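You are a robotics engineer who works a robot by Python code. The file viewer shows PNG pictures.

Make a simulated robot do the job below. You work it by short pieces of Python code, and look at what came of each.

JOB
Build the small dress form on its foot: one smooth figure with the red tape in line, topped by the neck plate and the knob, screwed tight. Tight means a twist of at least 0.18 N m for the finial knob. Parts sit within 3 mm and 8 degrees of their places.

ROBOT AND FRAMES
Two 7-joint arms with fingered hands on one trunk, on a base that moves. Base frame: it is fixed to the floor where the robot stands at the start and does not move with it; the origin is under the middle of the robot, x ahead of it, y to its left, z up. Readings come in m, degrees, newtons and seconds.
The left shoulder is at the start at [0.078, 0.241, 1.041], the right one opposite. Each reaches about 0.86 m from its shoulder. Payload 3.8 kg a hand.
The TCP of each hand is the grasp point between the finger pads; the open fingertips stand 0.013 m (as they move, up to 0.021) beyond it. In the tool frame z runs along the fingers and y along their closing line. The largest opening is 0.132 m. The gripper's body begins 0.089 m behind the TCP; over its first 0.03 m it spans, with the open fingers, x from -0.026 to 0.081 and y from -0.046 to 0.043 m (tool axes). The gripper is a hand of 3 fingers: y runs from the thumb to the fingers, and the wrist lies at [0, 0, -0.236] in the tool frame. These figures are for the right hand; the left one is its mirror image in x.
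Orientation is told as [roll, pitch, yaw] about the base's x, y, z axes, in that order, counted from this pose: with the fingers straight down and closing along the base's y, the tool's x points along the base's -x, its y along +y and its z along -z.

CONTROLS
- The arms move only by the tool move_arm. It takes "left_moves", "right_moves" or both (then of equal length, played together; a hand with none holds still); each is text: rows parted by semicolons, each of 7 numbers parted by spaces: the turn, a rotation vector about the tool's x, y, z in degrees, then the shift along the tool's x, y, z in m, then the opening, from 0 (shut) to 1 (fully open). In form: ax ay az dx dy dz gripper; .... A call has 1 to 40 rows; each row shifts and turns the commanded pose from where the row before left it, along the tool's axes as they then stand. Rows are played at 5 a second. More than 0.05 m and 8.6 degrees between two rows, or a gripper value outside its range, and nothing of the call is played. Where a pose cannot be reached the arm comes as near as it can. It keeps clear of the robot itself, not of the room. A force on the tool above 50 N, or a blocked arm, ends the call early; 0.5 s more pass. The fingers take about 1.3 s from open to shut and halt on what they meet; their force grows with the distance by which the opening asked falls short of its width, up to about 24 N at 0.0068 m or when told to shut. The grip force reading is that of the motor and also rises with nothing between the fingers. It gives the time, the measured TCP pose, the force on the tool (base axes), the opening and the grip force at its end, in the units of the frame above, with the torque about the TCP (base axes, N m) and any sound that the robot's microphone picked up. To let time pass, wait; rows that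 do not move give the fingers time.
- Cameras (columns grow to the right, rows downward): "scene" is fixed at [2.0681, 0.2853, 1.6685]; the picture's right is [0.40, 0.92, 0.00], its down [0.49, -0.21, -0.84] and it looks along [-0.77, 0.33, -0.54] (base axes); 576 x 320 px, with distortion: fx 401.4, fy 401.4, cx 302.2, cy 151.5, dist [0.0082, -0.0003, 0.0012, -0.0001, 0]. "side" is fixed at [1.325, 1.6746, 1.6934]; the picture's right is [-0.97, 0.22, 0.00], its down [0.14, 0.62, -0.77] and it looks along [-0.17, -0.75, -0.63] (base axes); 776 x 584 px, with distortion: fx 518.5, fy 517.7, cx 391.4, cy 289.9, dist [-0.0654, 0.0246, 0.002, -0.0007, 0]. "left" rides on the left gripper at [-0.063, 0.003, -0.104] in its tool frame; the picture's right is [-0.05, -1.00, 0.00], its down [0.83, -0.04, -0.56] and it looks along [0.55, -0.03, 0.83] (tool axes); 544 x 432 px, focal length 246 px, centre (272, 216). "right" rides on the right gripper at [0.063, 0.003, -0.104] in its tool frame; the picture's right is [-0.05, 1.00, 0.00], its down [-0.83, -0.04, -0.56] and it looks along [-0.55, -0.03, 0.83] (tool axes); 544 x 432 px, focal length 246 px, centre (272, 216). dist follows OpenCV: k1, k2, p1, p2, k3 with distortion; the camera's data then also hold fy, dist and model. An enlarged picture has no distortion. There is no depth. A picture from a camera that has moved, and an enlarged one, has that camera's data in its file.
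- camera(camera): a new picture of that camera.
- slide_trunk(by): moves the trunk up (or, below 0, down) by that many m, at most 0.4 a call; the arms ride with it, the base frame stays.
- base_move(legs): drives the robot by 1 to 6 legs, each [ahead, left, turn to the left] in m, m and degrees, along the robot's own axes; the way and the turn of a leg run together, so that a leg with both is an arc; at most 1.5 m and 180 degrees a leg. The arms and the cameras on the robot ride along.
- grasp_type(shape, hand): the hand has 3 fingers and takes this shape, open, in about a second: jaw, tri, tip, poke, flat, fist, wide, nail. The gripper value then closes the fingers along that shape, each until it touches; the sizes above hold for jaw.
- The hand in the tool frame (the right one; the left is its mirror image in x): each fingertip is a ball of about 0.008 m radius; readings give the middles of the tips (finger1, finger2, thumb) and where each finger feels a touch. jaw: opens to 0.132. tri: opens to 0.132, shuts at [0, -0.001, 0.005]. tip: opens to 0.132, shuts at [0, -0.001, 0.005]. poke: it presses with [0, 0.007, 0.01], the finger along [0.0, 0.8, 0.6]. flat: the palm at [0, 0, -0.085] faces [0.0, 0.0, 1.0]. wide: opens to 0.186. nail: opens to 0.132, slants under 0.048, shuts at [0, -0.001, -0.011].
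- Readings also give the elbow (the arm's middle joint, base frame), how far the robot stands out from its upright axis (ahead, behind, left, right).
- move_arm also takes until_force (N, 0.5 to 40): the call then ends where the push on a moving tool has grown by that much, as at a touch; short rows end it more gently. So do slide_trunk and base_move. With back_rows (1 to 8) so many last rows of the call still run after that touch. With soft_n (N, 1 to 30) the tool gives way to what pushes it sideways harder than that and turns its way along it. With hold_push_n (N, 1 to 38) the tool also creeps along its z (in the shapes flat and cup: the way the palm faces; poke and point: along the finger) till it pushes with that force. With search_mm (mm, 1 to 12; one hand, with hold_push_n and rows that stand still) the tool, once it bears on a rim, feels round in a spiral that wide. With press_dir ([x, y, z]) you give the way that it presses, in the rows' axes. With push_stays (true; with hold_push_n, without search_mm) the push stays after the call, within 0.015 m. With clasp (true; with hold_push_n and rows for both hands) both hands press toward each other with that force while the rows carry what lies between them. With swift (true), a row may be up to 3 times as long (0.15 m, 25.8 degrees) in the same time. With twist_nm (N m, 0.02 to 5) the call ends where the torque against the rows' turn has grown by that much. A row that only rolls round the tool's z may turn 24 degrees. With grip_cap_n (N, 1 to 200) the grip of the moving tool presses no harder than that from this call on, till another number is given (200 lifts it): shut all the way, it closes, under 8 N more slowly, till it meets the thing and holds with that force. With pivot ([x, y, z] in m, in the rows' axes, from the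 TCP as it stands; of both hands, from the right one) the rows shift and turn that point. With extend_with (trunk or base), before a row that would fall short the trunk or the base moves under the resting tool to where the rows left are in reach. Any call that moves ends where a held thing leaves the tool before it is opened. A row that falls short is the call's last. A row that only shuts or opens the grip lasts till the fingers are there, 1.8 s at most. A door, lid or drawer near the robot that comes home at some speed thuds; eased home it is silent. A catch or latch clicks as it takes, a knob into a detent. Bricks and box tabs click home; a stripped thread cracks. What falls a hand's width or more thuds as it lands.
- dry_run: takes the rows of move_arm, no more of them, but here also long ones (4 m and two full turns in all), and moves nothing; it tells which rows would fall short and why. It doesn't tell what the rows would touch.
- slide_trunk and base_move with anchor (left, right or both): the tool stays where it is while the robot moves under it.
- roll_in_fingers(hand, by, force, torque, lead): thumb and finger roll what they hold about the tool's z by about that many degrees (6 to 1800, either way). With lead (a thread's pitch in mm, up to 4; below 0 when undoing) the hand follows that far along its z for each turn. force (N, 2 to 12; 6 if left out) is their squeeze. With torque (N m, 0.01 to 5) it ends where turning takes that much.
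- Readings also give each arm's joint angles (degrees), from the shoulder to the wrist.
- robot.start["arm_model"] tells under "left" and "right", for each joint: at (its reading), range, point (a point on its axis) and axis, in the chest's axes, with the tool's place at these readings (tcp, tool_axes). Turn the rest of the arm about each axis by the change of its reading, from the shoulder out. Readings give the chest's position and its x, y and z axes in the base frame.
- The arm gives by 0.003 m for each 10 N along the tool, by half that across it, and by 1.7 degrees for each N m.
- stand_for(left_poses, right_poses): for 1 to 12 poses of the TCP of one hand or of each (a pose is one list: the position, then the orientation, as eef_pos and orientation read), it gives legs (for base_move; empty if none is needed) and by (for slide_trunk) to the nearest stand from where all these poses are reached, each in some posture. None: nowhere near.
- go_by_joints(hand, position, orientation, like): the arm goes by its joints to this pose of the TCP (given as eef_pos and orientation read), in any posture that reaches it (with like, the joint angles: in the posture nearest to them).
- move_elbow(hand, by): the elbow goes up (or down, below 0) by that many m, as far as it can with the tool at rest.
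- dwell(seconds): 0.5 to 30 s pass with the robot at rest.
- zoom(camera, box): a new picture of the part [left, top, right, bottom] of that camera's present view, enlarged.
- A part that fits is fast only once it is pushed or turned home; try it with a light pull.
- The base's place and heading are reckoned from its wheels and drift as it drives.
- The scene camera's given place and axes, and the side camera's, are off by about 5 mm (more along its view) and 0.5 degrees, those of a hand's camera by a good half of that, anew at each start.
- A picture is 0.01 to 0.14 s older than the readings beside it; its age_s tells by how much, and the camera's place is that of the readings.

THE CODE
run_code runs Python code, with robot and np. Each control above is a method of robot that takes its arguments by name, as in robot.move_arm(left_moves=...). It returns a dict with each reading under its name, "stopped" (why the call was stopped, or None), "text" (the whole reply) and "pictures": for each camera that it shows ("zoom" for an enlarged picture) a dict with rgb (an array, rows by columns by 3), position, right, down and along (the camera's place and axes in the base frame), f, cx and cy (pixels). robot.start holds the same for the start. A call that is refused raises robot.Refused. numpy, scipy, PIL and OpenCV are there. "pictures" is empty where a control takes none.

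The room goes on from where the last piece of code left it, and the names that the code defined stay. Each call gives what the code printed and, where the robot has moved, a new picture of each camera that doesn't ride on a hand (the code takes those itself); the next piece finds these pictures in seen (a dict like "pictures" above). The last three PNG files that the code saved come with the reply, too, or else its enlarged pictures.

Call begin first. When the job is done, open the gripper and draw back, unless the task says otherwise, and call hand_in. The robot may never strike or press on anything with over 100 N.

Request:
begin()

```text
The code runs in /workdir/runs/start0.
t: 0.0
left_eef_pos: [0.3415, 0.5025, 1.2126]
left_orientation: [0.0, -0.1, -0.1]
left_wrist_force: [0.1, -0.3, 0.1]
left_ft_torque: [0.02, 0.0, 0.01]
left_grip_width: 0.1321
left_gripper_force: 0.0
left_shape: jaw
left_fingertips: [[-0.0125, 0.0744, 0.004], [0.0118, 0.074, 0.0057], [-0.0005, -0.0753, 0.0041]]
left_joint angles: [42.2, 146.7, -9.4, 66.1, -40.7, 115.2, -101.5]
left_elbow: [0.0888, 0.4335, 1.3]
right_eef_pos: [0.437, 0.0522, 1.146]
right_orientation: [0.0, 0.0, -0.1]
right_wrist_force: [-1.0, 0.1, 0.6]
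right_ft_torque: [0.0, 0.0, 0.0]
right_grip_width: 0.132
right_gripper_force: 0.1
right_shape: jaw
right_fingertips: [[0.0125, 0.0736, 0.0053], [-0.0124, 0.0743, 0.0045], [0.0001, -0.0751, 0.004]]
right_joint angles: [148.8, 31.8, -63.8, 68.5, 115.4, -115.2, -10.5]
right_elbow: [0.3642, -0.2026, 1.243]
trunk travel left (down, up): [-0.353, 0.128]
robot x, y, heading: [-0.0001, 0.0, -0.1]
stands out: [0.479, 0.28, 0.586, 0.294]
chest position: [0.0457, 0.0006, 1.053]
chest axes: [[0.8763, 0.0, -0.4817], [0.0, 1.0, 0.0], [0.4817, 0.0, 0.8763]]
at 0 s; pictures: scene, side
```

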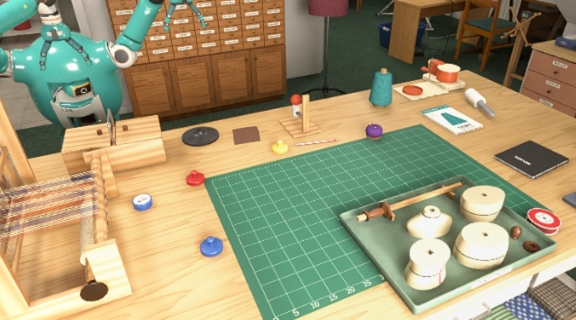

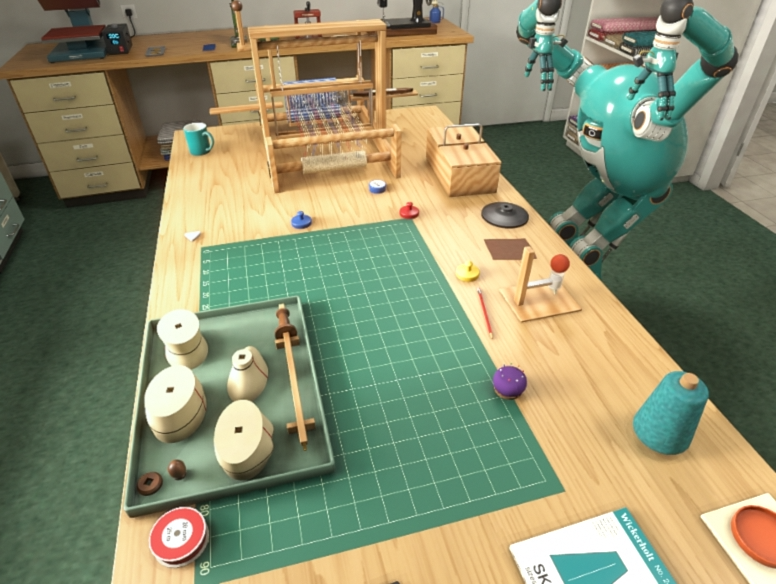

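```python
from PIL import Image
import json
print(robot.start.keys())
print(json.dumps(robot.start['arm_model'], default=lambda o: np.array(o).tolist()))
def save(p,name):
    Image.fromarray(np.asarray(p['rgb']).astype(np.uint8)).save(name)
r=robot.zoom(camera='side', box=[110,280,350,520]); p=r['pictures']['zoom']; save(p,'a.png'); print(p['rgb'].shape, {k:v for k,v in p.items() if k!='rgb'})
r=robot.zoom(camera='scene', box=[330,165,570,315]); p=r['pictures']['zoom']; save(p,'b.png');print(p['rgb'].shape)
r=robot.zoom(camera='side', box=[440,180,620,340]); p=r['pictures']['zoom']; save(p,'c.png');print(p['rgb'].shape)
```

```text
dict_keys(['stopped', 'text', 't', 'left_eef_pos', 'left_orientation', 'left_wrist_force', 'left_ft_torque', 'left_grip_width', 'left_gripper_force', 'left_shape', 'left_fingertips', 'left_joint angles', 'left_elbow', 'right_eef_pos', 'right_orientation', 'right_wrist_force', 'right_ft_torque', 'right_grip_width', 'right_gripper_force', 'right_shape', 'right_fingertips', 'right_joint angles', 'right_elbow', 'trunk travel left (down, up)', 'robot x, y, heading', 'stands out', 'chest position', 'chest axes', 'pictures', 'arm_model'])
{"left": {"at": [42.23, 146.68, -9.41, 66.06, -40.68, 115.16, -101.46], "range": [[-66.0, 170.0], [-23.0, 147.0], [-147.0, 147.0], [2.0, 144.0], [-164.0, 164.0], [-115.0, 115.0], [-172.0, 172.0]], "point": [[0.02, 0.1739, 0.0], [0.0337, 0.2413, 0.0051], [-0.0076, 0.2992, 0.0706], [-0.08, 0.4321, 0.2406], [-0.0469, 0.4662, 0.3283], [0.0688, 0.5026, 0.4903], [0.0954, 0.5026, 0.4421]], "axis": [[0.0, -0.9553, -0.2955], [0.7405, -0.1986, 0.6421], [0.4274, -0.5981, -0.6779], [0.3907, 0.7984, -0.4581], [-0.5717, -0.1796, -0.8006], [-0.174, 0.9801, -0.0957], [-0.4827, -0.0002, 0.8758]], "slides": [false, false, false, false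, false, false, false], "tcp": [0.1829, 0.5026, 0.2833], "tool_axes": [[-0.8758, 0.0001, -0.4827], [0.0, 1.0, 0.0002], [0.4827, 0.0002, -0.8758]]}, "right": {"at": [148.78, 31.78, -63.78, 68.5, 115.37, -115.17, -10.51], "range": [[-66.0, 170.0], [-23.0, 147.0], [-147.0, 147.0], [2.0, 144.0], [-164.0, 164.0], [-115.0, 115.0], [-172.0, 172.0]], "point": [[0.02, -0.1739, 0.0], [0.0306, -0.2317, 0.0362], [0.0791, -0.2313, 0.1198], [0.1846, -0.2022, 0.3194], [0.1956, -0.1278, 0.3848], [0.1837, 0.0522, 0.4766], [0.2102, 0.0522, 0.4284]], "axis": [[0.0, -0.9553, 0.2955], [0.8552, -0.1532, -0.4951], [0.5016, 0.004, 0.8651], [-0.8249, -0.2993, 0.4796], [-0.0588, 0.8892, 0.4537], [0.8615, -0.1844, 0.4731], [0.4815, 0.0008, -0.8764]], "slides": [false, false, false, false, false, false, false], "tcp": [0.2975, 0.0524, 0.2695], "tool_axes": [[-0.8764, 0.002, -0.4815], [0.0014, 1.0, 0.0017], [0.4815, 0.0008, -0.8764]]}}
(584, 776, 3) {'position': array([1.325 , 1.6746, 1.6934]), 'right': array([-0.9744,  0.2249,  0.    ]), 'down': array([ 0.1426,  0.6179, -0.7733]), 'along': array([-0.1739, -0.7535, -0.6341]), 'f': 1229.5, 'cx': 778.9, 'cy': 24.5, 'age_s': 0.037}
(320, 576, 3)
(584, 776, 3)
at 0 s; pictures: a.png, b.png, c.png
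```

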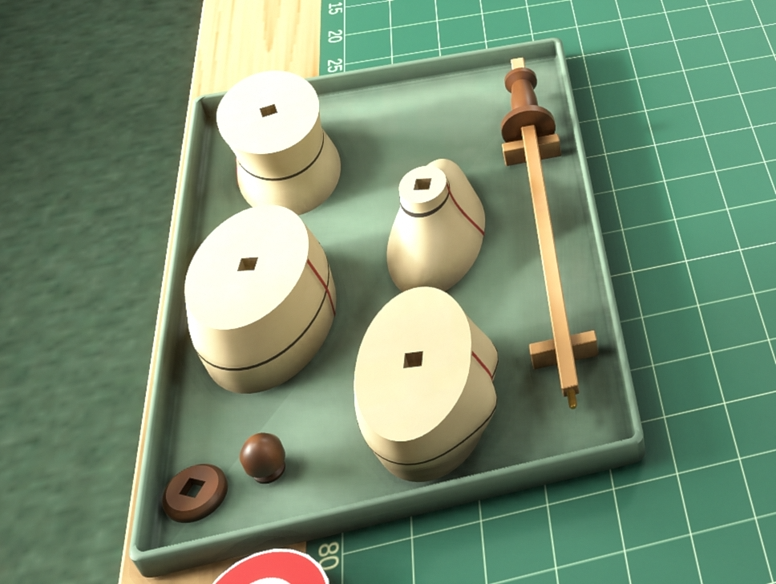

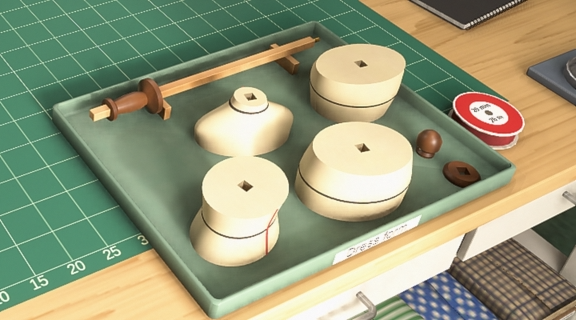

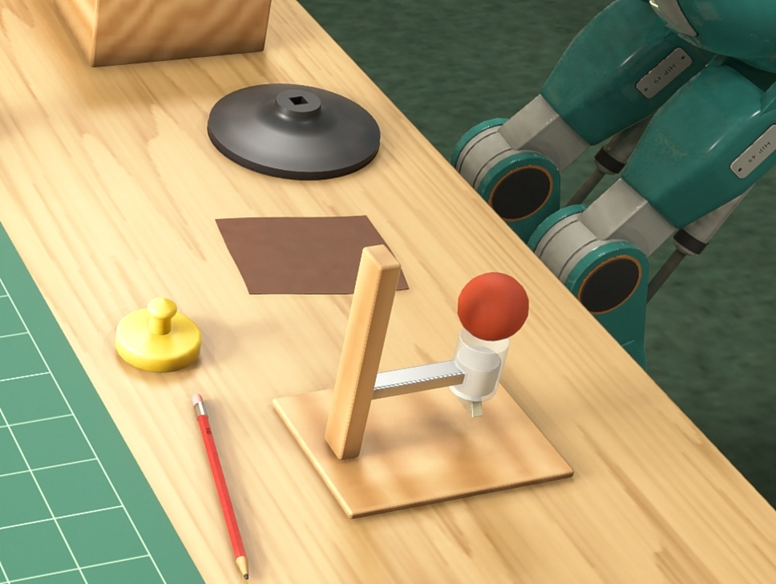

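```python
import cv2
from scipy.spatial.transform import Rotation as Rot
np.set_printoptions(precision=4, suppress=True, linewidth=150)
def ray(p,u,v):
    f=p['f']; fy=p.get('fy',f)
    if p.get('dist') is not None:
        K=np.array([[f,0,p['cx']],[0,fy,p['cy']],[0,0,1.]])
        x,y=cv2.undistortPoints(np.array([[[u,v]]],float),K,np.array(p['dist'],float))[0,0]
    else:
        x=(u-p['cx'])/f; y=(v-p['cy'])/fy
    d=np.array(p['right'])*x+np.array(p['down'])*y+np.array(p['along'])
    return np.array(p['position'],float), d/np.linalg.norm(d)
def onz(p,u,v,z):
    o,d=ray(p,u,v); return o+d*(z-o[2])/d[2]
def tri(*obs):
    A=np.zeros((3,3)); b=np.zeros(3); rs=[]
    for p,u,v in obs:
        o,d=ray(p,u,v); M=np.eye(3)-np.outer(d,d); A+=M; b+=M@o; rs.append((o,M))
    X=np.linalg.solve(A,b)
    return X, [round(float(np.linalg.norm(M@(X-o))),4) for o,M in rs]
def proj(p,X):
    X=np.atleast_2d(X)-np.array(p['position'])
    c=np.stack([X@np.array(p['right']),X@np.array(p['down']),X@np.array(p['along'])],1)
    f=p['f']; fy=p.get('fy',f)
    if p.get('dist') is not None:
        K=np.array([[f,0,p['cx']],[0,fy,p['cy']],[0,0,1.]])
        return cv2.projectPoints(c,np.zeros(3),np.zeros(3),K,np.array(p['dist'],float))[0][:,0]
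    return np.stack([c[:,0]/c[:,2]*f+p['cx'],c[:,1]/c[:,2]*fy+p['cy']],1)
S0=robot.start['pictures']['side']; C0=robot.start['pictures']['scene']
print({k:v for k,v in S0.items() if k!='rgb'})
Zs=robot.zoom(camera='side', box=[110,280,350,520])['pictures']['zoom']
Zc=robot.zoom(camera='scene', box=[330,165,570,315])['pictures']['zoom']
for n,a,b in [('waist',(268,110),(245,186)),('hip',(248,264),(363,148)),('bust',(413,359),(361,63)),('neck',(423,184),(251,97)),('plate',(194,488),(463,172)),('knob',(262,455),(429,140)),('screw tip',(573,406),(319,39)),('tenon end',(516,60),(92,114)),('tray corner',(557,41),(55,106)),('tray c2',(640,438),(316,21)),('tray c3',(134,553),(515,165)),('tray c4',(198,98),(215,305))]:
    print(n,tri((Zs,*a),(Zc,*b)))
for n,a,b in [('foot',(506,207),(200,131)),('matcorner',(413,220),(205,178)),('matc2',(563,491),(420,125)),('red',(409,207),(195,174)),('yellow',(468,266),(280,144))]:
    print(n,tri((S0,*a),(C0,*b)))
```

```text
{'position': array([1.325 , 1.6746, 1.6934]), 'right': array([-0.9744,  0.2249,  0.    ]), 'down': array([ 0.1426,  0.6179, -0.7733]), 'along': array([-0.1739, -0.7535, -0.6341]), 'f': 518.5, 'cx': 391.4, 'cy': 289.9, 'fy': 517.7, 'dist': array([-0.0654,  0.0246,  0.002 , -0.0007,  0.    ]), 'model': 'radial', 'age_s': 0.037}
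waist (array([1.5781, 0.8218, 0.9653]), [0.0025, 0.0025])
hip (array([1.5799, 0.9901, 0.9593]), [0.0024, 0.0024])
bust (array([1.4579, 1.1056, 0.9586]), [0.0023, 0.0023])
neck (array([1.4514, 0.9315, 0.9552]), [0.0012, 0.0012])
plate (array([1.6175, 1.1336, 0.8975]), [0.0031, 0.0031])
knob (array([1.5691, 1.1261, 0.9104]), [0.0037, 0.0037])
screw tip (array([1.3535, 1.1402, 0.9156]), [0.0016, 0.0016])
tenon end (array([1.3693, 0.7527, 0.9223]), [0.0013, 0.0013])
tray corner (array([1.3285, 0.7216, 0.9132]), [0.0016, 0.0016])
tray c2 (array([1.3104, 1.1738, 0.9101]), [0.0008, 0.0008])
tray c3 (array([1.6435, 1.1841, 0.9133]), [0.0035, 0.0035])
tray c4 (array([1.6611, 0.7299, 0.9138]), [0.0026, 0.0026])
foot (array([0.6965, 0.4524, 0.9156]), [0.0024, 0.0024])
matcorner (array([0.9681, 0.4126, 0.8868]), [0.0006, 0.0006])
matc2 (array([0.9368, 1.2959, 0.8766]), [0.0007, 0.0007])
red (array([0.9733, 0.3832, 0.9147]), [0.0006, 0.0006])
yellow (array([0.9025, 0.699 , 0.9127]), [0.0012, 0.0012])
at 0 s; pictures: 005_zoom.png, 006_zoom.png
```

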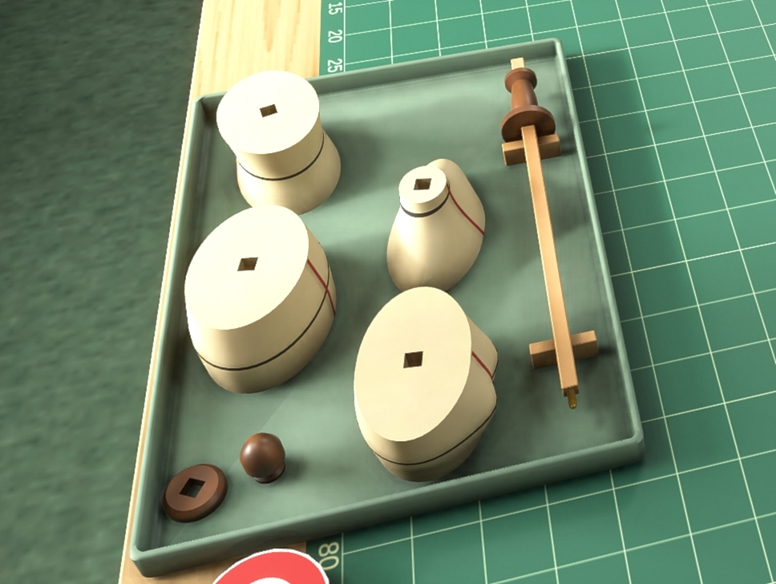

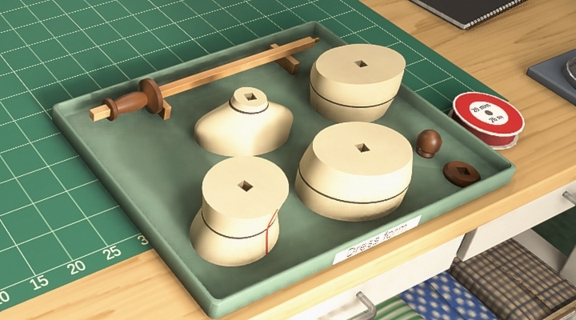

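```python
def ortho(p,z,x0,x1,y0,y1,res,grid=0.1):
    # picture: up=+x, left=+y
    xs=np.arange(x1,x0,-res); ys=np.arange(y1,y0,-res)
    X,Y=np.meshgrid(xs,ys,indexing='ij')
    P=np.stack([X.ravel(),Y.ravel(),np.full(X.size,z)],1)
    uv=proj(p,P).reshape(len(xs),len(ys),2).astype(np.float32)
    dep=((P-p['position'])@p['along']).reshape(len(xs),len(ys))
    uv[dep<0.02]=-100
    im=cv2.remap(np.asarray(p['rgb']).astype(np.uint8),uv[...,0],uv[...,1],cv2.INTER_CUBIC)
    im=np.ascontiguousarray(im)
    if grid:
        for x in np.arange(np.ceil(x0/grid)*grid,x1,grid):
            r=int(round((x1-x)/res)); cv2.line(im,(0,r),(8,r),(255,255,0),1); cv2.putText(im,'%.2f'%x,(10,r+4),0,0.35,(255,0,255),1)
        for y in np.arange(np.ceil(y0/grid)*grid,y1,grid):
            c=int(round((y1-y)/res)); cv2.line(im,(c,0),(c,8),(255,255,0),1); cv2.putText(im,'%.2f'%y,(c-12,20),0,0.35,(255,0,255),1)
    return im
Image.fromarray(ortho(S0,0.885,0,2.2,-1.2,1.9,0.003,0.2)).save('a.png')
Image.fromarray(ortho(C0,0.885,0,2.2,-1.0,2.6,0.0035,0.2)).save('b.png')
Image.fromarray(ortho(S0,0.0,-2,3.5,-3.5,2,0.006,0.5)).save('c.png')
```

```text
at 0 s; pictures: a.png, b.png, c.png
```

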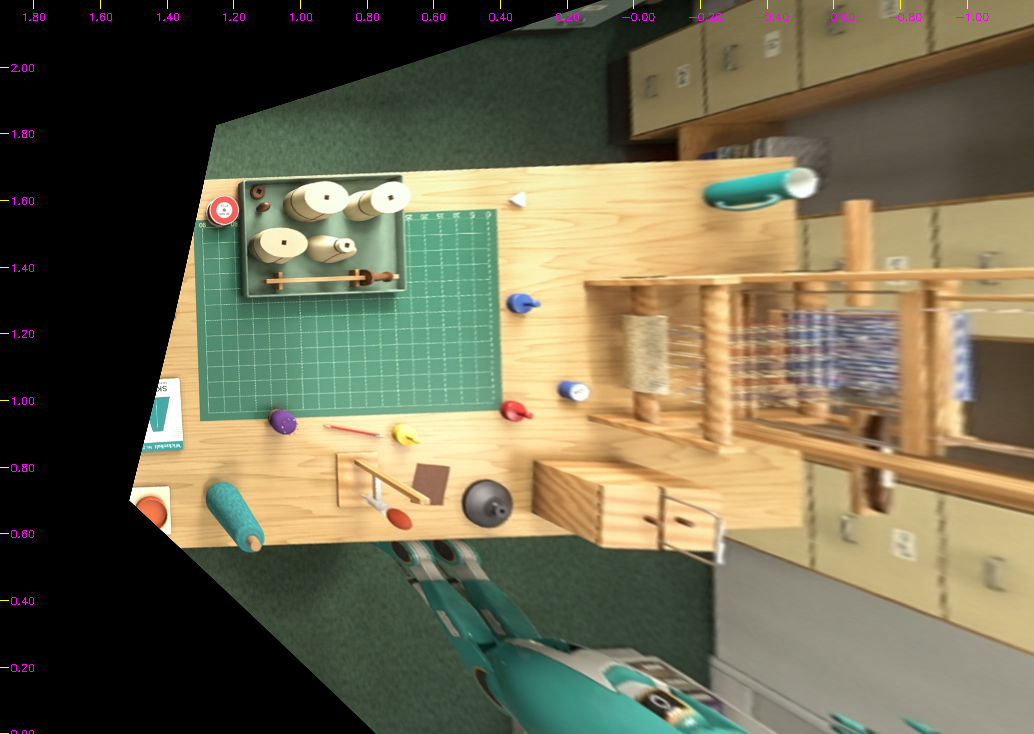

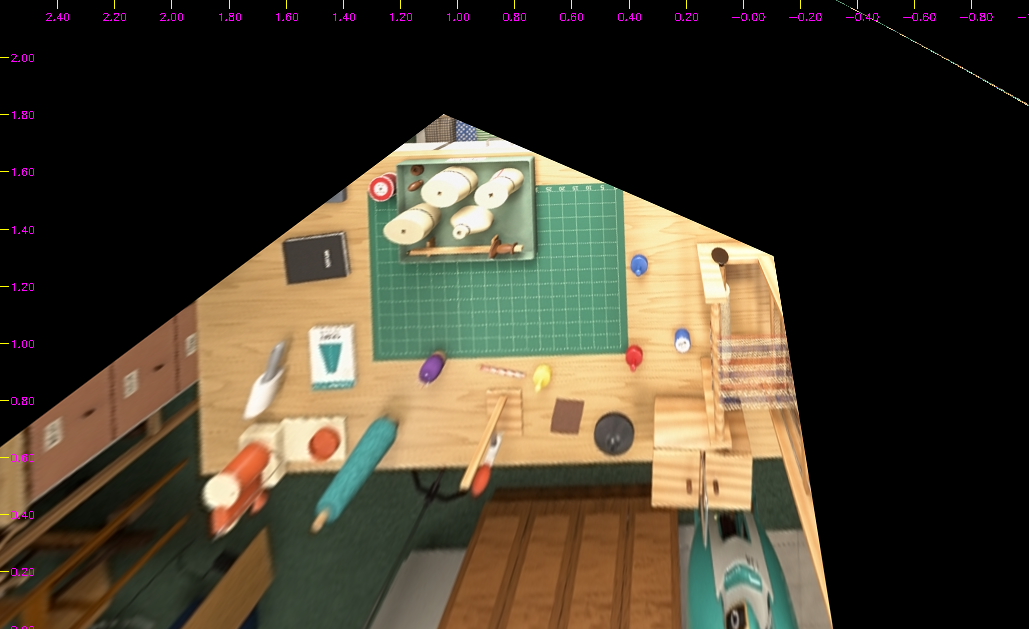

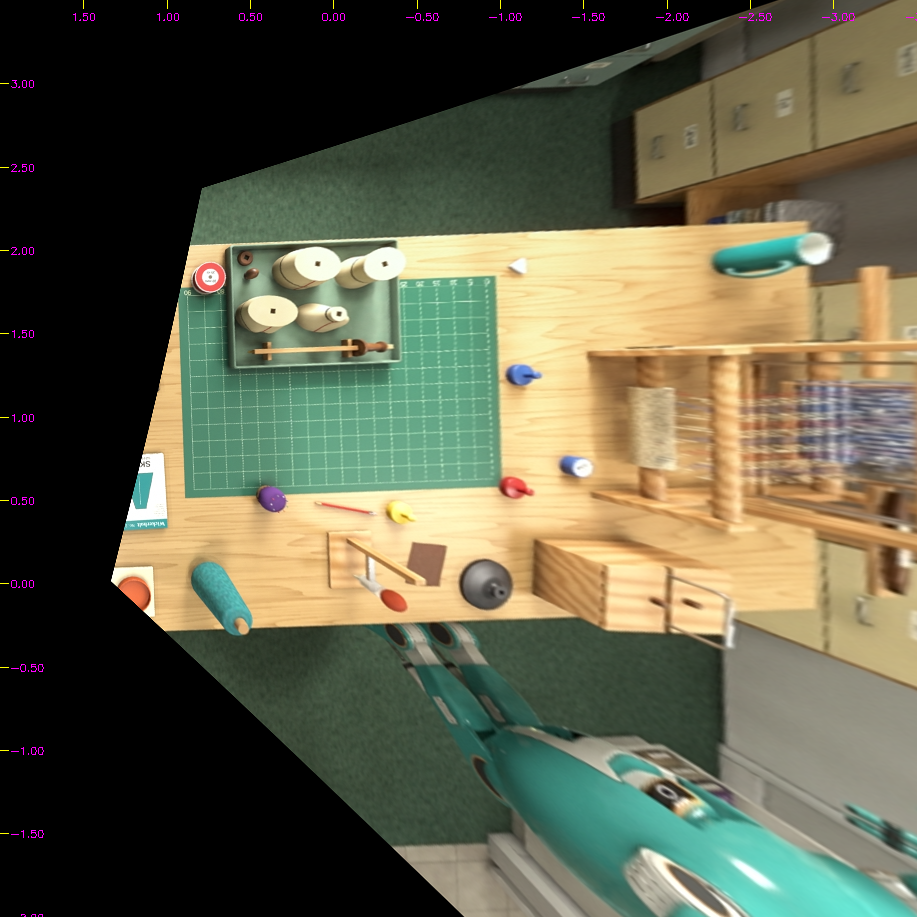

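```python
R0=np.diag([-1.,1,-1])
def o2R(o): return Rot.from_euler('xyz',o,degrees=True).as_matrix()@R0
def R2o(R): return Rot.from_matrix(R@R0.T).as_euler('xyz',degrees=True)
last=dict(robot.start)
def upd(r):
    for k,v in r.items():
        if k!='pictures': last[k]=v
    return r
def pose(h): return np.array(last[h+'_eef_pos'],float), o2R(last[h+'_orientation'])
def cam(c,name=None):
    r=robot.camera(camera=c); p=r['pictures'][c]
    if name: save(p,name)
    return p
def zoom(c,box,name=None):
    p=robot.zoom(camera=c,box=[int(b) for b in box])['pictures']['zoom']
    if name: save(p,name)
    return p
pl=cam('left','a.png'); pr=cam('right','b.png')
print({k:v for k,v in pl.items() if k!='rgb'}); print({k:v for k,v in pr.items() if k!='rgb'})
P,R=pose('right'); print(P+R@[0.063,0.003,-0.104], R@[-0.55,-0.03,0.83])
print(robot.camera(camera='left').keys())
zoom('side',[470,185,540,240],'c.png')
```

```text
{'position': array([0.4051, 0.5074, 1.3156]), 'right': array([ 0.0511, -0.9987, -0.0008]), 'down': array([-0.8316, -0.043 ,  0.5538]), 'along': array([-0.5531, -0.0277, -0.8327]), 'f': 246.5, 'cx': 272.0, 'cy': 216.0, 'age_s': 0.042}
{'position': array([0.3738, 0.0559, 1.2491]), 'right': array([0.0541, 0.9985, 0.0014]), 'down': array([ 0.83  , -0.0457,  0.5558]), 'along': array([ 0.555 , -0.0289, -0.8314]), 'f': 246.5, 'cx': 272.0, 'cy': 216.0, 'age_s': 0.044}
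[0.374  0.0553 1.25  ] [ 0.5499 -0.031  -0.83  ]
dict_keys(['stopped', 'text', 'taken', 'pictures'])
at 0 s; pictures: a.png, b.png, c.png
```

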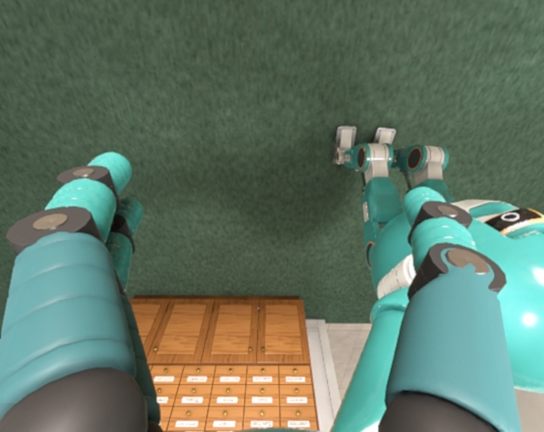

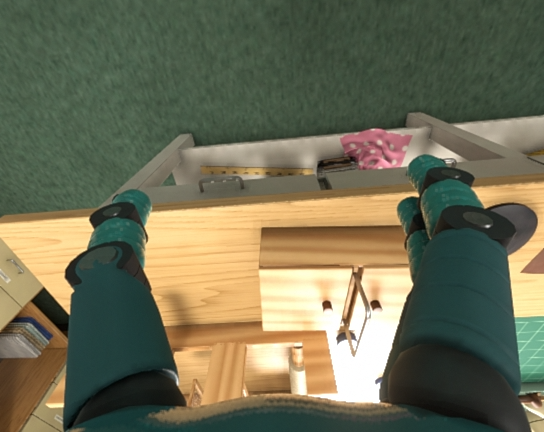

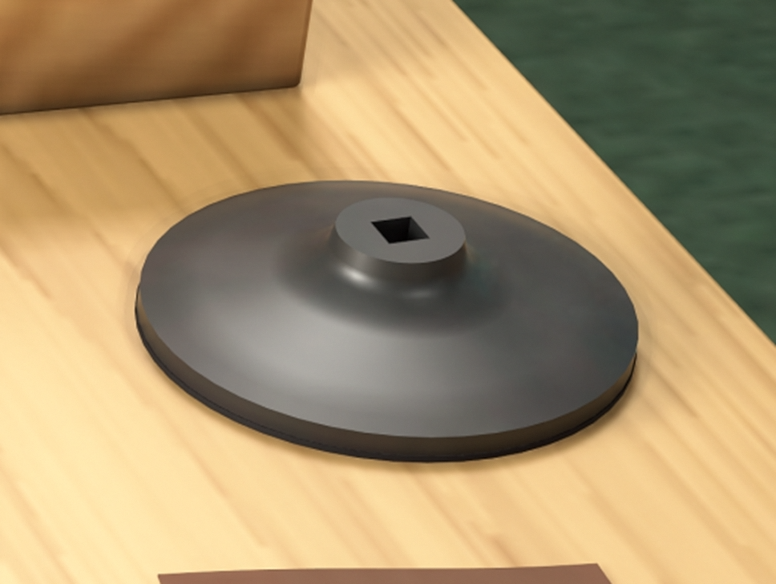

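```python
Fs=zoom('side',[470,185,540,240]); Fc=zoom('scene',[170,115,232,155],'a.png')
zoom('scene',[395,195,520,300],'b.png')
zoom('side',[130,440,210,505],'c.png')
```

```text
at 0 s; pictures: a.png, b.png, c.png
```

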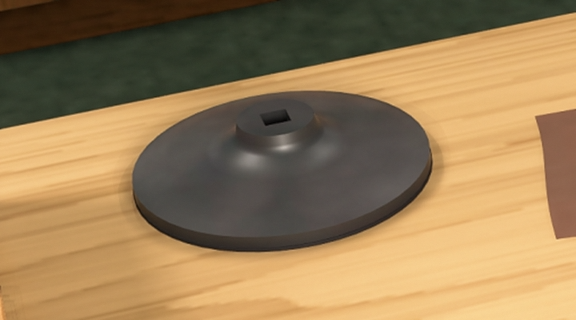

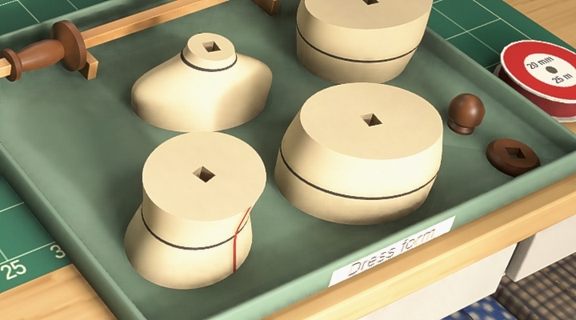

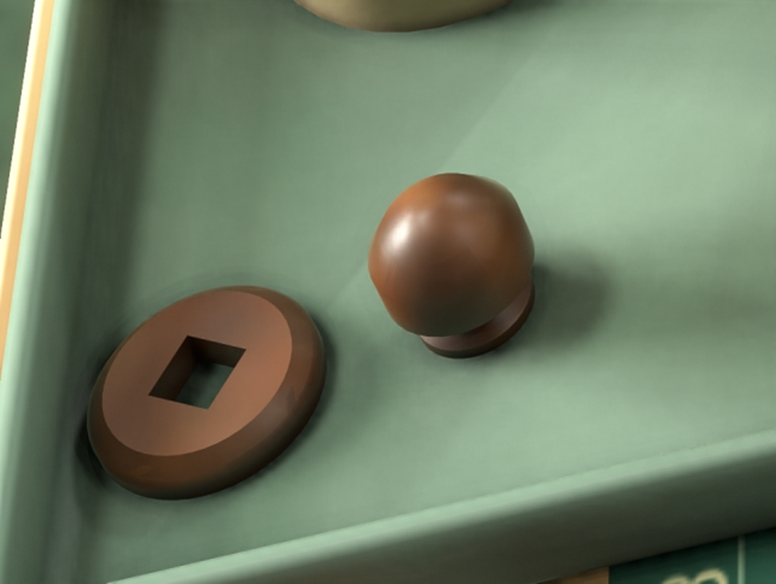

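```python
X,e=tri((Fs,400,230),(Fc,275,117)); print(X,e)
zt=X[2]
for uv in [(371,223),(410,216),(429,237),(389,245),(334,232),(467,232)]: print(uv,onz(Fs,*uv,zt))
for z in (0.885,0.89,0.895):
    pts=np.array([onz(Fs,*uv,z) for uv in [(140,285),(637,330),(420,437),(330,181),(200,365),(580,405),(560,228)]])
    A=np.c_[2*pts[:,:2],np.ones(len(pts))]; s=np.linalg.lstsq(A,(pts[:,:2]**2).sum(1),rcond=None)[0]
    print(z,s[:2],2*np.sqrt(s[2]+s[0]**2+s[1]**2))
zoom('side',[380,0,776,297],'a.png')
zoom('side',[0,0,380,285],'b.png')
zoom('scene',[280,0,576,165],'c.png')
```

```text
[0.6948 0.4518 0.9187] [0.0005, 0.0005]
(371, 223) [0.7007 0.4456 0.9187]
(410, 216) [0.6885 0.4444 0.9187]
(429, 237) [0.6879 0.4565 0.9187]
(389, 245) [0.7005 0.4581 0.9187]
(334, 232) [0.7128 0.4479 0.9187]
(467, 232) [0.6763 0.4563 0.9187]
0.885 [0.6857 0.4358] 0.1410908836951993
0.89 [0.6897 0.4434] 0.1402182285511115
0.895 [0.6936 0.4511] 0.13934557340703335
at 0 s; pictures: a.png, b.png, c.png
```

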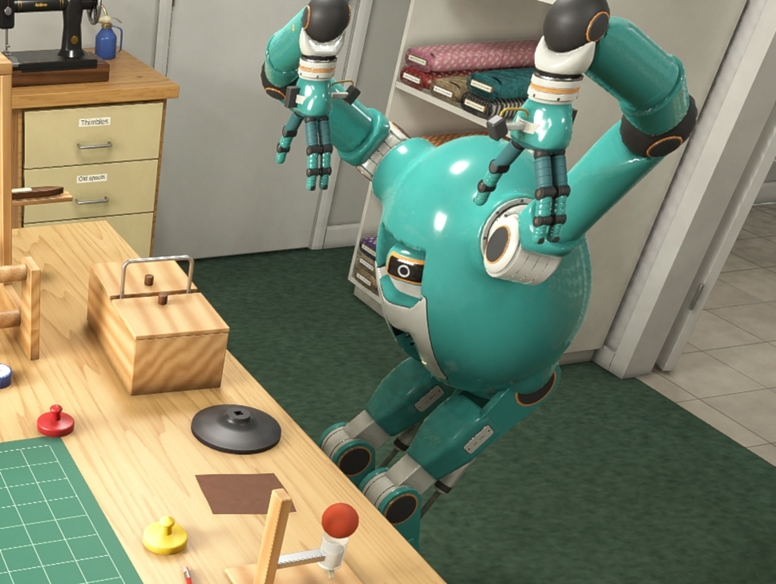

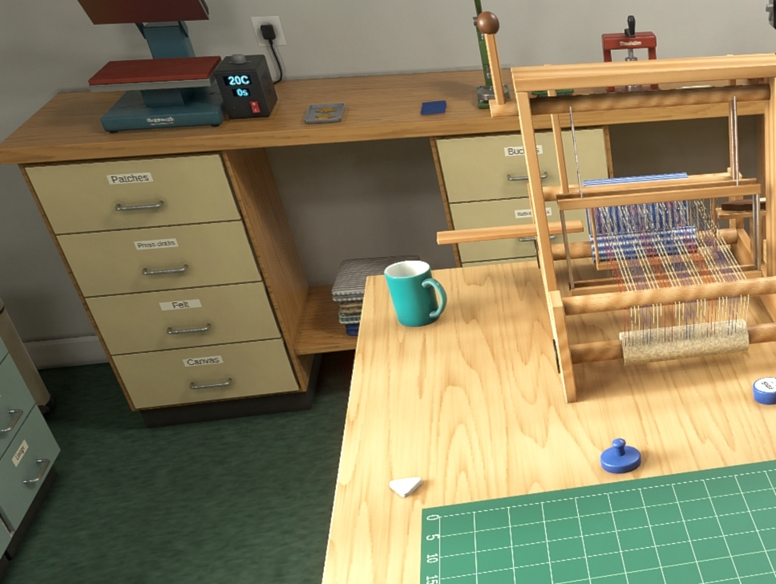

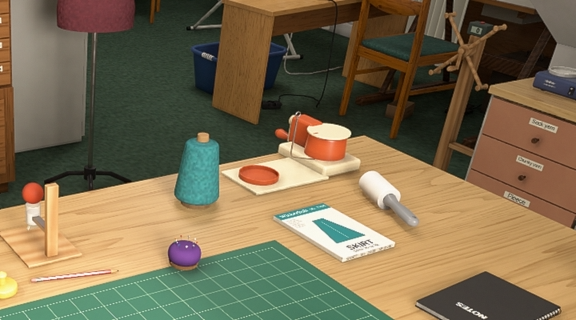

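```python
import time
from scipy.optimize import least_squares
AM=robot.start['arm_model']
def chest():
    return np.array(last['chest position'],float), np.array(last['chest axes'],float).T
def rodr(a,t):
    K=np.array([[0,-a[2],a[1]],[a[2],0,-a[0]],[-a[1],a[0],0]]); return np.eye(3)+np.sin(t)*K+(1-np.cos(t))*K@K
AMn={h:dict(at=np.array(AM[h]['at']),pt=np.array(AM[h]['point']),ax=np.array(AM[h]['axis'])/np.linalg.norm(AM[h]['axis'],axis=1)[:,None],tcp=np.array(AM[h]['tcp']),R=np.array(AM[h]['tool_axes']).T,rg=np.array(AM[h]['range'])) for h in AM}
def fk(h,q,ch=None,full=False):
    m=AMn[h]; cp,cR=ch if ch is not None else chest()
    R=np.eye(3); t=np.zeros(3); pts=[]
    for i in range(7):
        pts.append(cp+cR@(R@m['pt'][i]+t))
        Ri=rodr(m['ax'][i],np.radians(q[i]-m['at'][i])); ti=m['pt'][i]-Ri@m['pt'][i]
        t=R@ti+t; R=R@Ri
    P=cp+cR@(R@m['tcp']+t); RR=cR@R@m['R']
    return (P,RR,np.array(pts)) if full else (P,RR)
for h in ('left','right'):
    P,R,pts=fk(h,last[h+'_joint angles'],full=True); print(P,R2o(R)); print(pts)
def ik(h,P,R,q0=None,ch=None,w=0.002):
    rg=AMn[h]['rg']; mid=rg.mean(1); half=(rg[:,1]-rg[:,0])/2
    q0=mid if q0 is None else np.clip(q0,rg[:,0]+.1,rg[:,1]-.1)
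    def f(q):
        p,r=fk(h,q,ch)
        return np.r_[p-P,0.2*Rot.from_matrix(r@R.T).as_rotvec(),w*((q-mid)/half)**3]
    s=least_squares(f,q0,bounds=(rg[:,0],rg[:,1]),x_scale=50,max_nfev=80)
    e=np.linalg.norm(s.fun[:6]); return s.x,e,float(np.min(np.minimum(s.x-rg[:,0],rg[:,1]-s.x)))
def iks(h,P,R,ch=None,n=12,show=True):
    rg=AMn[h]['rg']; rs=np.random.RandomState(0); out=[]
    for i in range(n):
        q,e,m=ik(h,np.array(P,float),R,rg[:,0]+(rg[:,1]-rg[:,0])*(0.15+0.7*rs.rand(7)),ch)
        if e<0.003 and not any(np.abs(q-o[0]).max()<20 for o in out): out.append((q,e,m))
    out.sort(key=lambda o:-o[2])
    if show:
        for q,e,m in out: print(h,np.round(q),'err %.4f margin %.0f'%(e,m),'elbow',np.round(fk(h,q,ch,True)[2][3],2))
        if not out: print(h,'none')
    return out
def grip_R(h,yaw,tilt):
    # approach heading yaw (deg), tilt from straight down; the camera on the upper / far side
    R=Rot.from_euler('z',yaw,degrees=True).as_matrix()@Rot.from_euler('y',-tilt,degrees=True).as_matrix()@R0
    if h=='right': R=R@np.diag([-1.,-1,1])
    return R
t0=time.time()
iks('left',[0.45,0.2,1.05],grip_R('left',0,60)); iks('right',[0.45,-0.2,1.05],grip_R('right',0,60))
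print(time.time()-t0)
```

```text
[0.3423 0.5031 1.213 ] [ 0.0493  0.0295 -0.0568]
[[0.0632 0.1745 1.0434]
 [0.0777 0.2419 1.0412]
 [0.0731 0.2998 1.1186]
 [0.0916 0.4326 1.3024]
 [0.1629 0.4666 1.3633]
 [0.3424 0.5029 1.4494]
 [0.3424 0.503  1.3943]]
[0.4362 0.0528 1.146 ] [ 0.0177  0.0228 -0.1352]
[[ 0.0632 -0.1733  1.0434]
 [ 0.0899 -0.2311  1.07  ]
 [ 0.1727 -0.2307  1.1199]
 [ 0.3613 -0.2017  1.2441]
 [ 0.4024 -0.1273  1.2961]
 [ 0.4362  0.0527  1.3823]
 [ 0.4362  0.0527  1.3273]]
left none
right none
3.3329737186431885
at 0 s; pictures: none, as the robot has not moved
```

```python
for P,t in [([0.55,0.22,1.05],60),([0.5,0.22,1.0],75),([0.6,0.22,1.1],60),([0.5,0.22,1.15],60),([0.5,0.22,0.95],0),([0.5,0.22,1.1],90)]:
    print(P,t); iks('left',P,grip_R('left',0,t),n=8)
print(robot.stand_for(left_poses=[[0.695,0.452,1.31,0,0,0]]))
print(robot.stand_for(right_poses=[[0.695,0.452,1.31,0,0,0]]))
```

```text
[0.55, 0.22, 1.05] 60
left [ 87.  75. -24. 137.  50. -97. 158.] err 0.0000 margin 7 elbow [0.3  0.49 1.05]
left [ 110.   89.  -55.  138. -126.   82.  -10.] err 0.0000 margin 6 elbow [0.26 0.5  1.13]
left [  96.  -19.   37.  138.  144.  115. -130.] err 0.0001 margin 0 elbow [0.32 0.05 0.92]
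left [  96.  -19.   37.  138.  -36. -115.   50.] err 0.0001 margin 0 elbow [0.32 0.05 0.92]
left [  13.  139.   31.  132.   60.  -51. -172.] err 0.0001 margin 0 elbow [0.18 0.44 1.27]
[0.5, 0.22, 1.0] 75
left none
[0.6, 0.22, 1.1] 60
left [101.  76. -35. 124.  54. -91. 153.] err 0.0000 margin 19 elbow [0.31 0.48 1.09]
left [ -14.  134.   65.  116. -114.   60.  -13.] err 0.0000 margin 13 elbow [0.22 0.46 1.23]
left [ 107.  -16.   43.  124.  142.  110. -129.] err 0.0000 margin 5 elbow [0.35 0.06 0.97]
left [ 104.  -12.   39.  124.  -35. -113.   55.] err 0.0000 margin 2 elbow [0.36 0.07 0.96]
[0.5, 0.22, 1.15] 60
left [   7.  126.   62.  129. -100.   73.  -14.] err 0.0000 margin 15 elbow [0.17 0.49 1.23]
left [122.  89. -43. 136.  73. -95. 163.] err 0.0000 margin 8 elbow [0.25 0.5  1.16]
[0.5, 0.22, 0.95] 0
left [131.  77. -86. 105. 110. -91. 146.] err 0.0000 margin 24 elbow [0.31 0.45 1.17]
left [130.  77. -84. 105. -71.  92. -34.] err 0.0000 margin 23 elbow [0.31 0.45 1.17]
left [ 155.  -18.  118.  104.   71.   91. -142.] err 0.0000 margin 5 elbow [0.29 0.   1.17]
left [ 151.  -19.  113.  104. -106.  -94.   37.] err 0.0000 margin 4 elbow [0.3  0.   1.16]
[0.5, 0.22, 1.1] 90
left none
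{'stopped': None, 'text': 'legs: [[0.375, 0.075, 0.0]]\nby: 0.1', 'legs': [[0.375, 0.075, 0.0]], 'by': 0.1, 'pictures': {}}
{'stopped': None, 'text': 'legs: [[0.45, 0.45, 0.0]]\nby: 0.1', 'legs': [[0.45, 0.45, 0.0]], 'by': 0.1, 'pictures': {}}
at 0 s; pictures: scene, side
```

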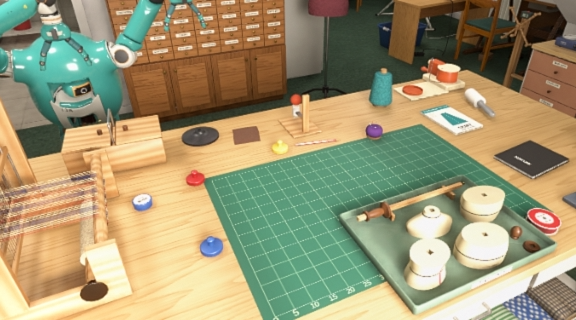

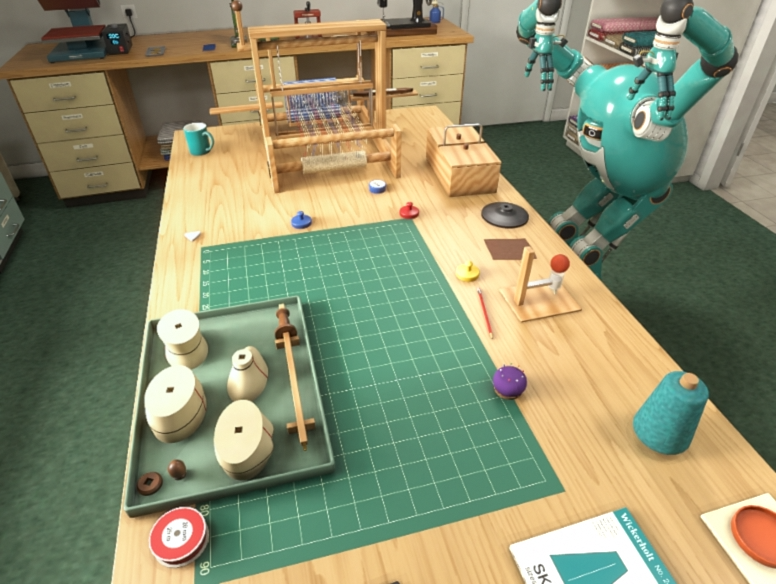

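```python
def show(r=None):
    r=last if r is None else r
    print('t',last.get('t'),'stopped',r.get('stopped'),'base',last['robot x, y, heading'],'out',last['stands out'],'trunk',last['trunk travel left (down, up)'])
    for h in ('left','right'):
        print(' ',h,last[h+'_eef_pos'],last[h+'_orientation'],'F',last[h+'_wrist_force'],'T',last[h+'_ft_torque'],'w',last[h+'_grip_width'],'gf',last[h+'_gripper_force'],'q',last[h+'_joint angles'])
r=upd(robot.slide_trunk(by=0.12)); print(r['text'])
```

```text
t: 2.0
left_eef_pos: [0.3447, 0.5021, 1.3307]
left_orientation: [0.0, 0.3, 0.0]
left_wrist_force: [-0.5, -0.3, 0.3]
left_ft_torque: [0.01, 0.03, 0.0]
left_grip_width: 0.1321
left_gripper_force: 0.0
left_shape: jaw
left_fingertips: [[-0.0125, 0.0744, 0.004], [0.0118, 0.074, 0.0057], [-0.0005, -0.0753, 0.0041]]
left_joint angles: [-3.0, 144.6, 12.7, 54.5, -40.5, 113.5, -102.9]
left_elbow: [0.0915, 0.4252, 1.4271]
right_eef_pos: [0.4397, 0.0514, 1.262]
right_orientation: [0.0, 0.2, 0.0]
right_wrist_force: [-0.3, -1.1, 1.4]
right_ft_torque: [-0.01, 0.02, 0.03]
right_grip_width: 0.132
right_gripper_force: 0.2
right_shape: jaw
right_fingertips: [[0.0125, 0.0736, 0.0053], [-0.0124, 0.0743, 0.0045], [0.0001, -0.0751, 0.004]]
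right_joint angles: [128.5, 23.5, -63.1, 53.9, 109.3, -115.1, -23.7]
right_elbow: [0.3058, -0.1805, 1.365]
trunk travel left (down, up): [-0.473, 0.008]
robot x, y, heading: [0.0, 0.0, -0.1]
stands out: [0.489, 0.28, 0.586, 0.302]
chest position: [-0.0094, 0.0012, 1.1763]
chest axes: [[0.9865, -0.0001, -0.1638], [0.0001, 1.0, -0.0001], [0.1638, 0.0, 0.9865]]
at 2 s; pictures: scene, side
```

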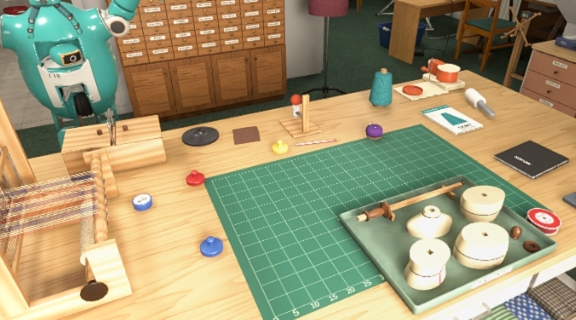

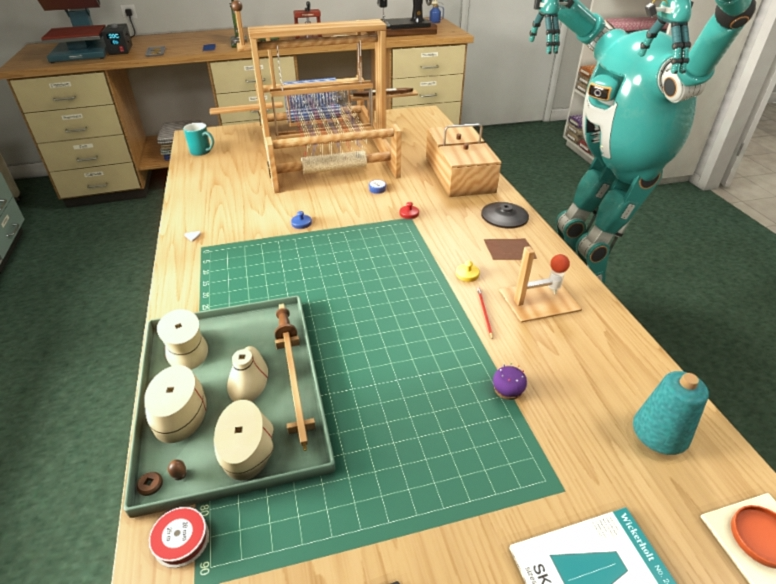

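```python
for P,y,t in [([0.52,0.2,1.05],0,60),([0.5,0.15,1.05],-20,60),([0.48,0.15,1.0],-20,60),([0.55,0.15,1.1],-20,60),([0.45,0.12,1.05],-30,60),([0.45,0.2,1.05],0,0),([0.5,0.2,0.95],0,60)]:
    print(P,y,t); iks('left',P,grip_R('left',y,t),n=10)
print('right'); iks('right',[0.52,-0.2,1.05],grip_R('right',0,60))
print('knob'); 
for x,y in [(0.3,0.35),(0.35,0.25),(0.4,0.3),(0.45,0.25),(0.35,0.45),(0.45,0.1)]:
    print(x,y); iks('left',[x,y,1.31],grip_R('left',0,0),n=8)
```

```text
[0.52, 0.2, 1.05] 0 60
left [  37.   15.   -5.  134.    2. -101.  110.] err 0.0000 margin 10 elbow [0.2  0.3  0.91]
left [ 41.  34. -16. 135.  12. -99. 131.] err 0.0001 margin 9 elbow [0.22 0.39 0.96]
left [ 118.   72. -116.  136.   26.  -68. -156.] err 0.0000 margin 8 elbow [0.24 0.45 1.32]
left [  83.   74.  -74.  137. -152.   78.    3.] err 0.0000 margin 7 elbow [0.24 0.49 1.21]
left [  39.  -17.   12.  135.  164.   97. -105.] err 0.0001 margin 0 elbow [0.18 0.13 0.91]
[0.5, 0.15, 1.05] -20 60
left [ 39.  40. -15. 137.  30. -86. 124.] err 0.0001 margin 7 elbow [0.2  0.42 0.97]
left [  51.   64.  -35.  137. -147.   71.  -32.] err 0.0000 margin 7 elbow [0.21 0.49 1.09]
left [ 123.   75. -123.  138.   15.  -49. -159.] err 0.0000 margin 6 elbow [0.23 0.46 1.33]
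[0.48, 0.15, 1.0] -20 60
left [ 27.  32. -13. 139.  22. -83. 115.] err 0.0000 margin 5 elbow [0.15 0.39 0.92]
left [  36.   53.  -28.  139. -156.   73.  -42.] err 0.0001 margin 5 elbow [0.18 0.47 1.01]
left [ 113.   72. -122.  140.    4.  -56. -154.] err 0.0000 margin 4 elbow [0.25 0.46 1.3 ]
[0.55, 0.15, 1.1] -20 60
left [ 53.  49. -19. 126.  39. -81. 129.] err 0.0000 margin 18 elbow [0.25 0.44 1.05]
left [  71.   71.  -49.  127. -137.   62.  -29.] err 0.0000 margin 17 elbow [0.24 0.49 1.18]
left [ 135.   72. -128.  127.   26.  -37. -163.] err 0.0000 margin 9 elbow [0.22 0.43 1.37]
[0.45, 0.12, 1.05] -30 60
left [ 36.  43. -15. 144.  37. -84. 122.] err 0.0000 margin 0 elbow [0.19 0.43 0.97]
left [  42.   58.  -25.  144. -142.   73.  -44.] err 0.0001 margin 0 elbow [0.2  0.48 1.04]
left [ 142.   66. -147.  144.   -6.  -44. -136.] err 0.0014 margin 0 elbow [0.22 0.4  1.4 ]
[0.45, 0.2, 1.05] 0 0
left [113.  68. -92. 104. -70.  83. -34.] err 0.0000 margin 32 elbow [0.26 0.43 1.31]
left [115.  68. -94. 104. 111. -82. 146.] err 0.0000 margin 26 elbow [0.26 0.43 1.32]
left [ 145.  -18.  139.  103.   69.   80. -136.] err 0.0000 margin 5 elbow [0.22 0.01 1.33]
left [ 143.  -20.  135.  103. -109.  -82.   43.] err 0.0000 margin 3 elbow [0.23 0.   1.32]
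[0.5, 0.2, 0.95] 0 60
left [ 22.  25. -17. 134.  -2. -83. 123.] err 0.0000 margin 10 elbow [0.12 0.36 0.89]
left [ 101.   65. -117.  135.    8.  -76. -147.] err 0.0000 margin 9 elbow [0.28 0.44 1.25]
right
right [ 40.  34. -15. 135.  12. -99. 130.] err 0.0001 margin 9 elbow [ 0.21 -0.39  0.96]
right [ 118.   73. -116.  136.   26.  -67. -156.] err 0.0000 margin 8 elbow [ 0.24 -0.45  1.32]
right [  82.   74.  -73.  137. -152.   78.    2.] err 0.0000 margin 7 elbow [ 0.24 -0.49  1.21]
right [  40.  -17.   13.  135.  164.   97. -106.] err 0.0001 margin 0 elbow [ 0.18 -0.13  0.91]
knob
0.3 0.35
left [ 161.    3.  108.   98.   37.  103. -158.] err 0.0000 margin 9 elbow [0.18 0.09 1.46]
left [ 150.    0.   94.   98. -137. -111.   12.] err 0.0000 margin 4 elbow [0.22 0.09 1.42]
left [  9. 137.  32.  89. -39. 111. -63.] err 0.0000 margin 4 elbow [0.05 0.45 1.42]
left [   7.  135.   36.   89.  139. -113.  118.] err 0.0000 margin 2 elbow [0.06 0.46 1.41]
0.35 0.25
left [ 162.   -7.  116.   93.   45.  109. -142.] err 0.0000 margin 6 elbow [0.17 0.04 1.43]
left [ 147.   78.  -93.   93.  132. -113.  141.] err 0.0000 margin 2 elbow [0.17 0.44 1.41]
left [ 157.   -9.  108.   93. -132. -113.   33.] err 0.0000 margin 2 elbow [0.19 0.04 1.41]
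left [146.  78. -92.  93. -48. 114. -39.] err 0.0000 margin 1 elbow [0.17 0.44 1.41]
left [-16. 146.  60.  82. -39. 109. -52.] err 0.0001 margin 1 elbow [0.12 0.41 1.43]
0.4 0.3
left [ 156.    3.  117.   81.   46.  107. -140.] err 0.0000 margin 8 elbow [0.21 0.1  1.44]
left [ 151.    1.  108.   81. -129. -112.   35.] err 0.0000 margin 3 elbow [0.23 0.09 1.42]
left [ 145.   77. -100.   81.  -53.  114.  -53.] err 0.0000 margin 1 elbow [0.17 0.44 1.41]
left [ 145.   77.  -99.   81.  126. -114.  127.] err 0.0000 margin 1 elbow [0.18 0.44 1.41]
left [-26. 147.  65.  68. -48. 113. -62.] err 0.0001 margin 0 elbow [0.15 0.41 1.41]
0.45 0.25
left [ 153.    3.  121.   69.   51.  110. -128.] err 0.0000 margin 5 elbow [0.22 0.1  1.43]
left [ 144.   65. -103.   70.  -52.  111.  -56.] err 0.0000 margin 4 elbow [0.21 0.38 1.42]
left [ 142.   65. -100.   70.  127. -112.  125.] err 0.0000 margin 3 elbow [0.22 0.39 1.42]
left [ 150.    1.  114.   70. -124. -113.   49.] err 0.0000 margin 2 elbow [0.23 0.09 1.41]
0.35 0.45
left [ 156.   21.  111.   79.   37.  100. -155.] err 0.0000 margin 14 elbow [0.21 0.2  1.47]
left [ 145.   18.   97.   79. -132. -109.   15.] err 0.0000 margin 6 elbow [0.26 0.19 1.43]
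left [ -2. 138.  27.  69. -46. 112. -86.] err 0.0000 margin 3 elbow [0.08 0.45 1.41]
left [  -4.  136.   33.   69.  131. -114.   96.] err 0.0000 margin 1 elbow [0.09 0.46 1.41]
0.45 0.1
left [144.  47. -99.  64. -46. 107. -43.] err 0.0000 margin 8 elbow [0.24 0.29 1.44]
left [ 142.   47.  -95.   64.  132. -109.  139.] err 0.0000 margin 6 elbow [0.25 0.29 1.43]
left [ 158.   -8.  129.   63.   59.  115. -108.] err 0.0000 margin 0 elbow [0.19 0.04 1.41]
left [ 157.   -8.  128.   63. -120. -115.   71.] err 0.0000 margin 0 elbow [0.19 0.04 1.41]
at 2 s; pictures: none, as the robot has not moved
```

```python
for n,uv,z in [('shelf near corner',(380+565/1.96,364/1.96),0),('shelf far corner',(380+352/1.96,292/1.96),0),('door jamb',(380+625/1.96,378/1.96),0),('wall',(380+320/1.96,250/1.96),0),
 ('sideboard kick L',(146/2.04,426/2.04),0),('sideboard kick R',(310/2.04,407/2.04),0),('sideboard top L',(0,162/2.04),0.9),('sideboard top R',(380+178/1.96,93/1.96),0.9),
 ('cab',(60/2.04,455/2.04),0.05),('cab2',(0,570/2.04),0.05),('table c1',(367/2.04,277/2.04),.885),('table c2',(380+105/1.96,222/1.96),.885),('table edge',(322/2.04,583/2.04),.885),('table edge',(112,583),.885),('table edge near',(776,468),.885)]:
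    print(n,onz(S0,*uv,z))
zoom('side',[200,0,440,180],'a.png')
zoom('scene',[0,40,240,320],'b.png')
```

```text
shelf near corner [-1.2976 -1.0308  0.    ]
shelf far corner [-0.8233 -1.7484  0.    ]
door jamb [-1.4472 -0.8955  0.    ]
wall [-0.8945 -2.18   -0.    ]
sideboard kick L [ 2.7146 -1.6328  0.    ]
sideboard kick R [ 2.2026 -1.6285  0.    ]
sideboard top L [ 2.6948 -1.4115  0.9   ]
sideboard top R [ 0.1468 -1.3555  0.9   ]
cab [ 2.8925 -1.4153  0.05  ]
cab2 [ 2.8711 -0.8345  0.05  ]
table c1 [ 1.7026 -0.4167  0.885 ]
table c2 [ 0.6583 -0.4102  0.885 ]
table edge [1.6715 0.5652 0.885 ]
table edge [1.6601 1.2877 0.885 ]
table edge near [0.549  1.3528 0.885 ]
at 2 s; pictures: a.png, b.png
```

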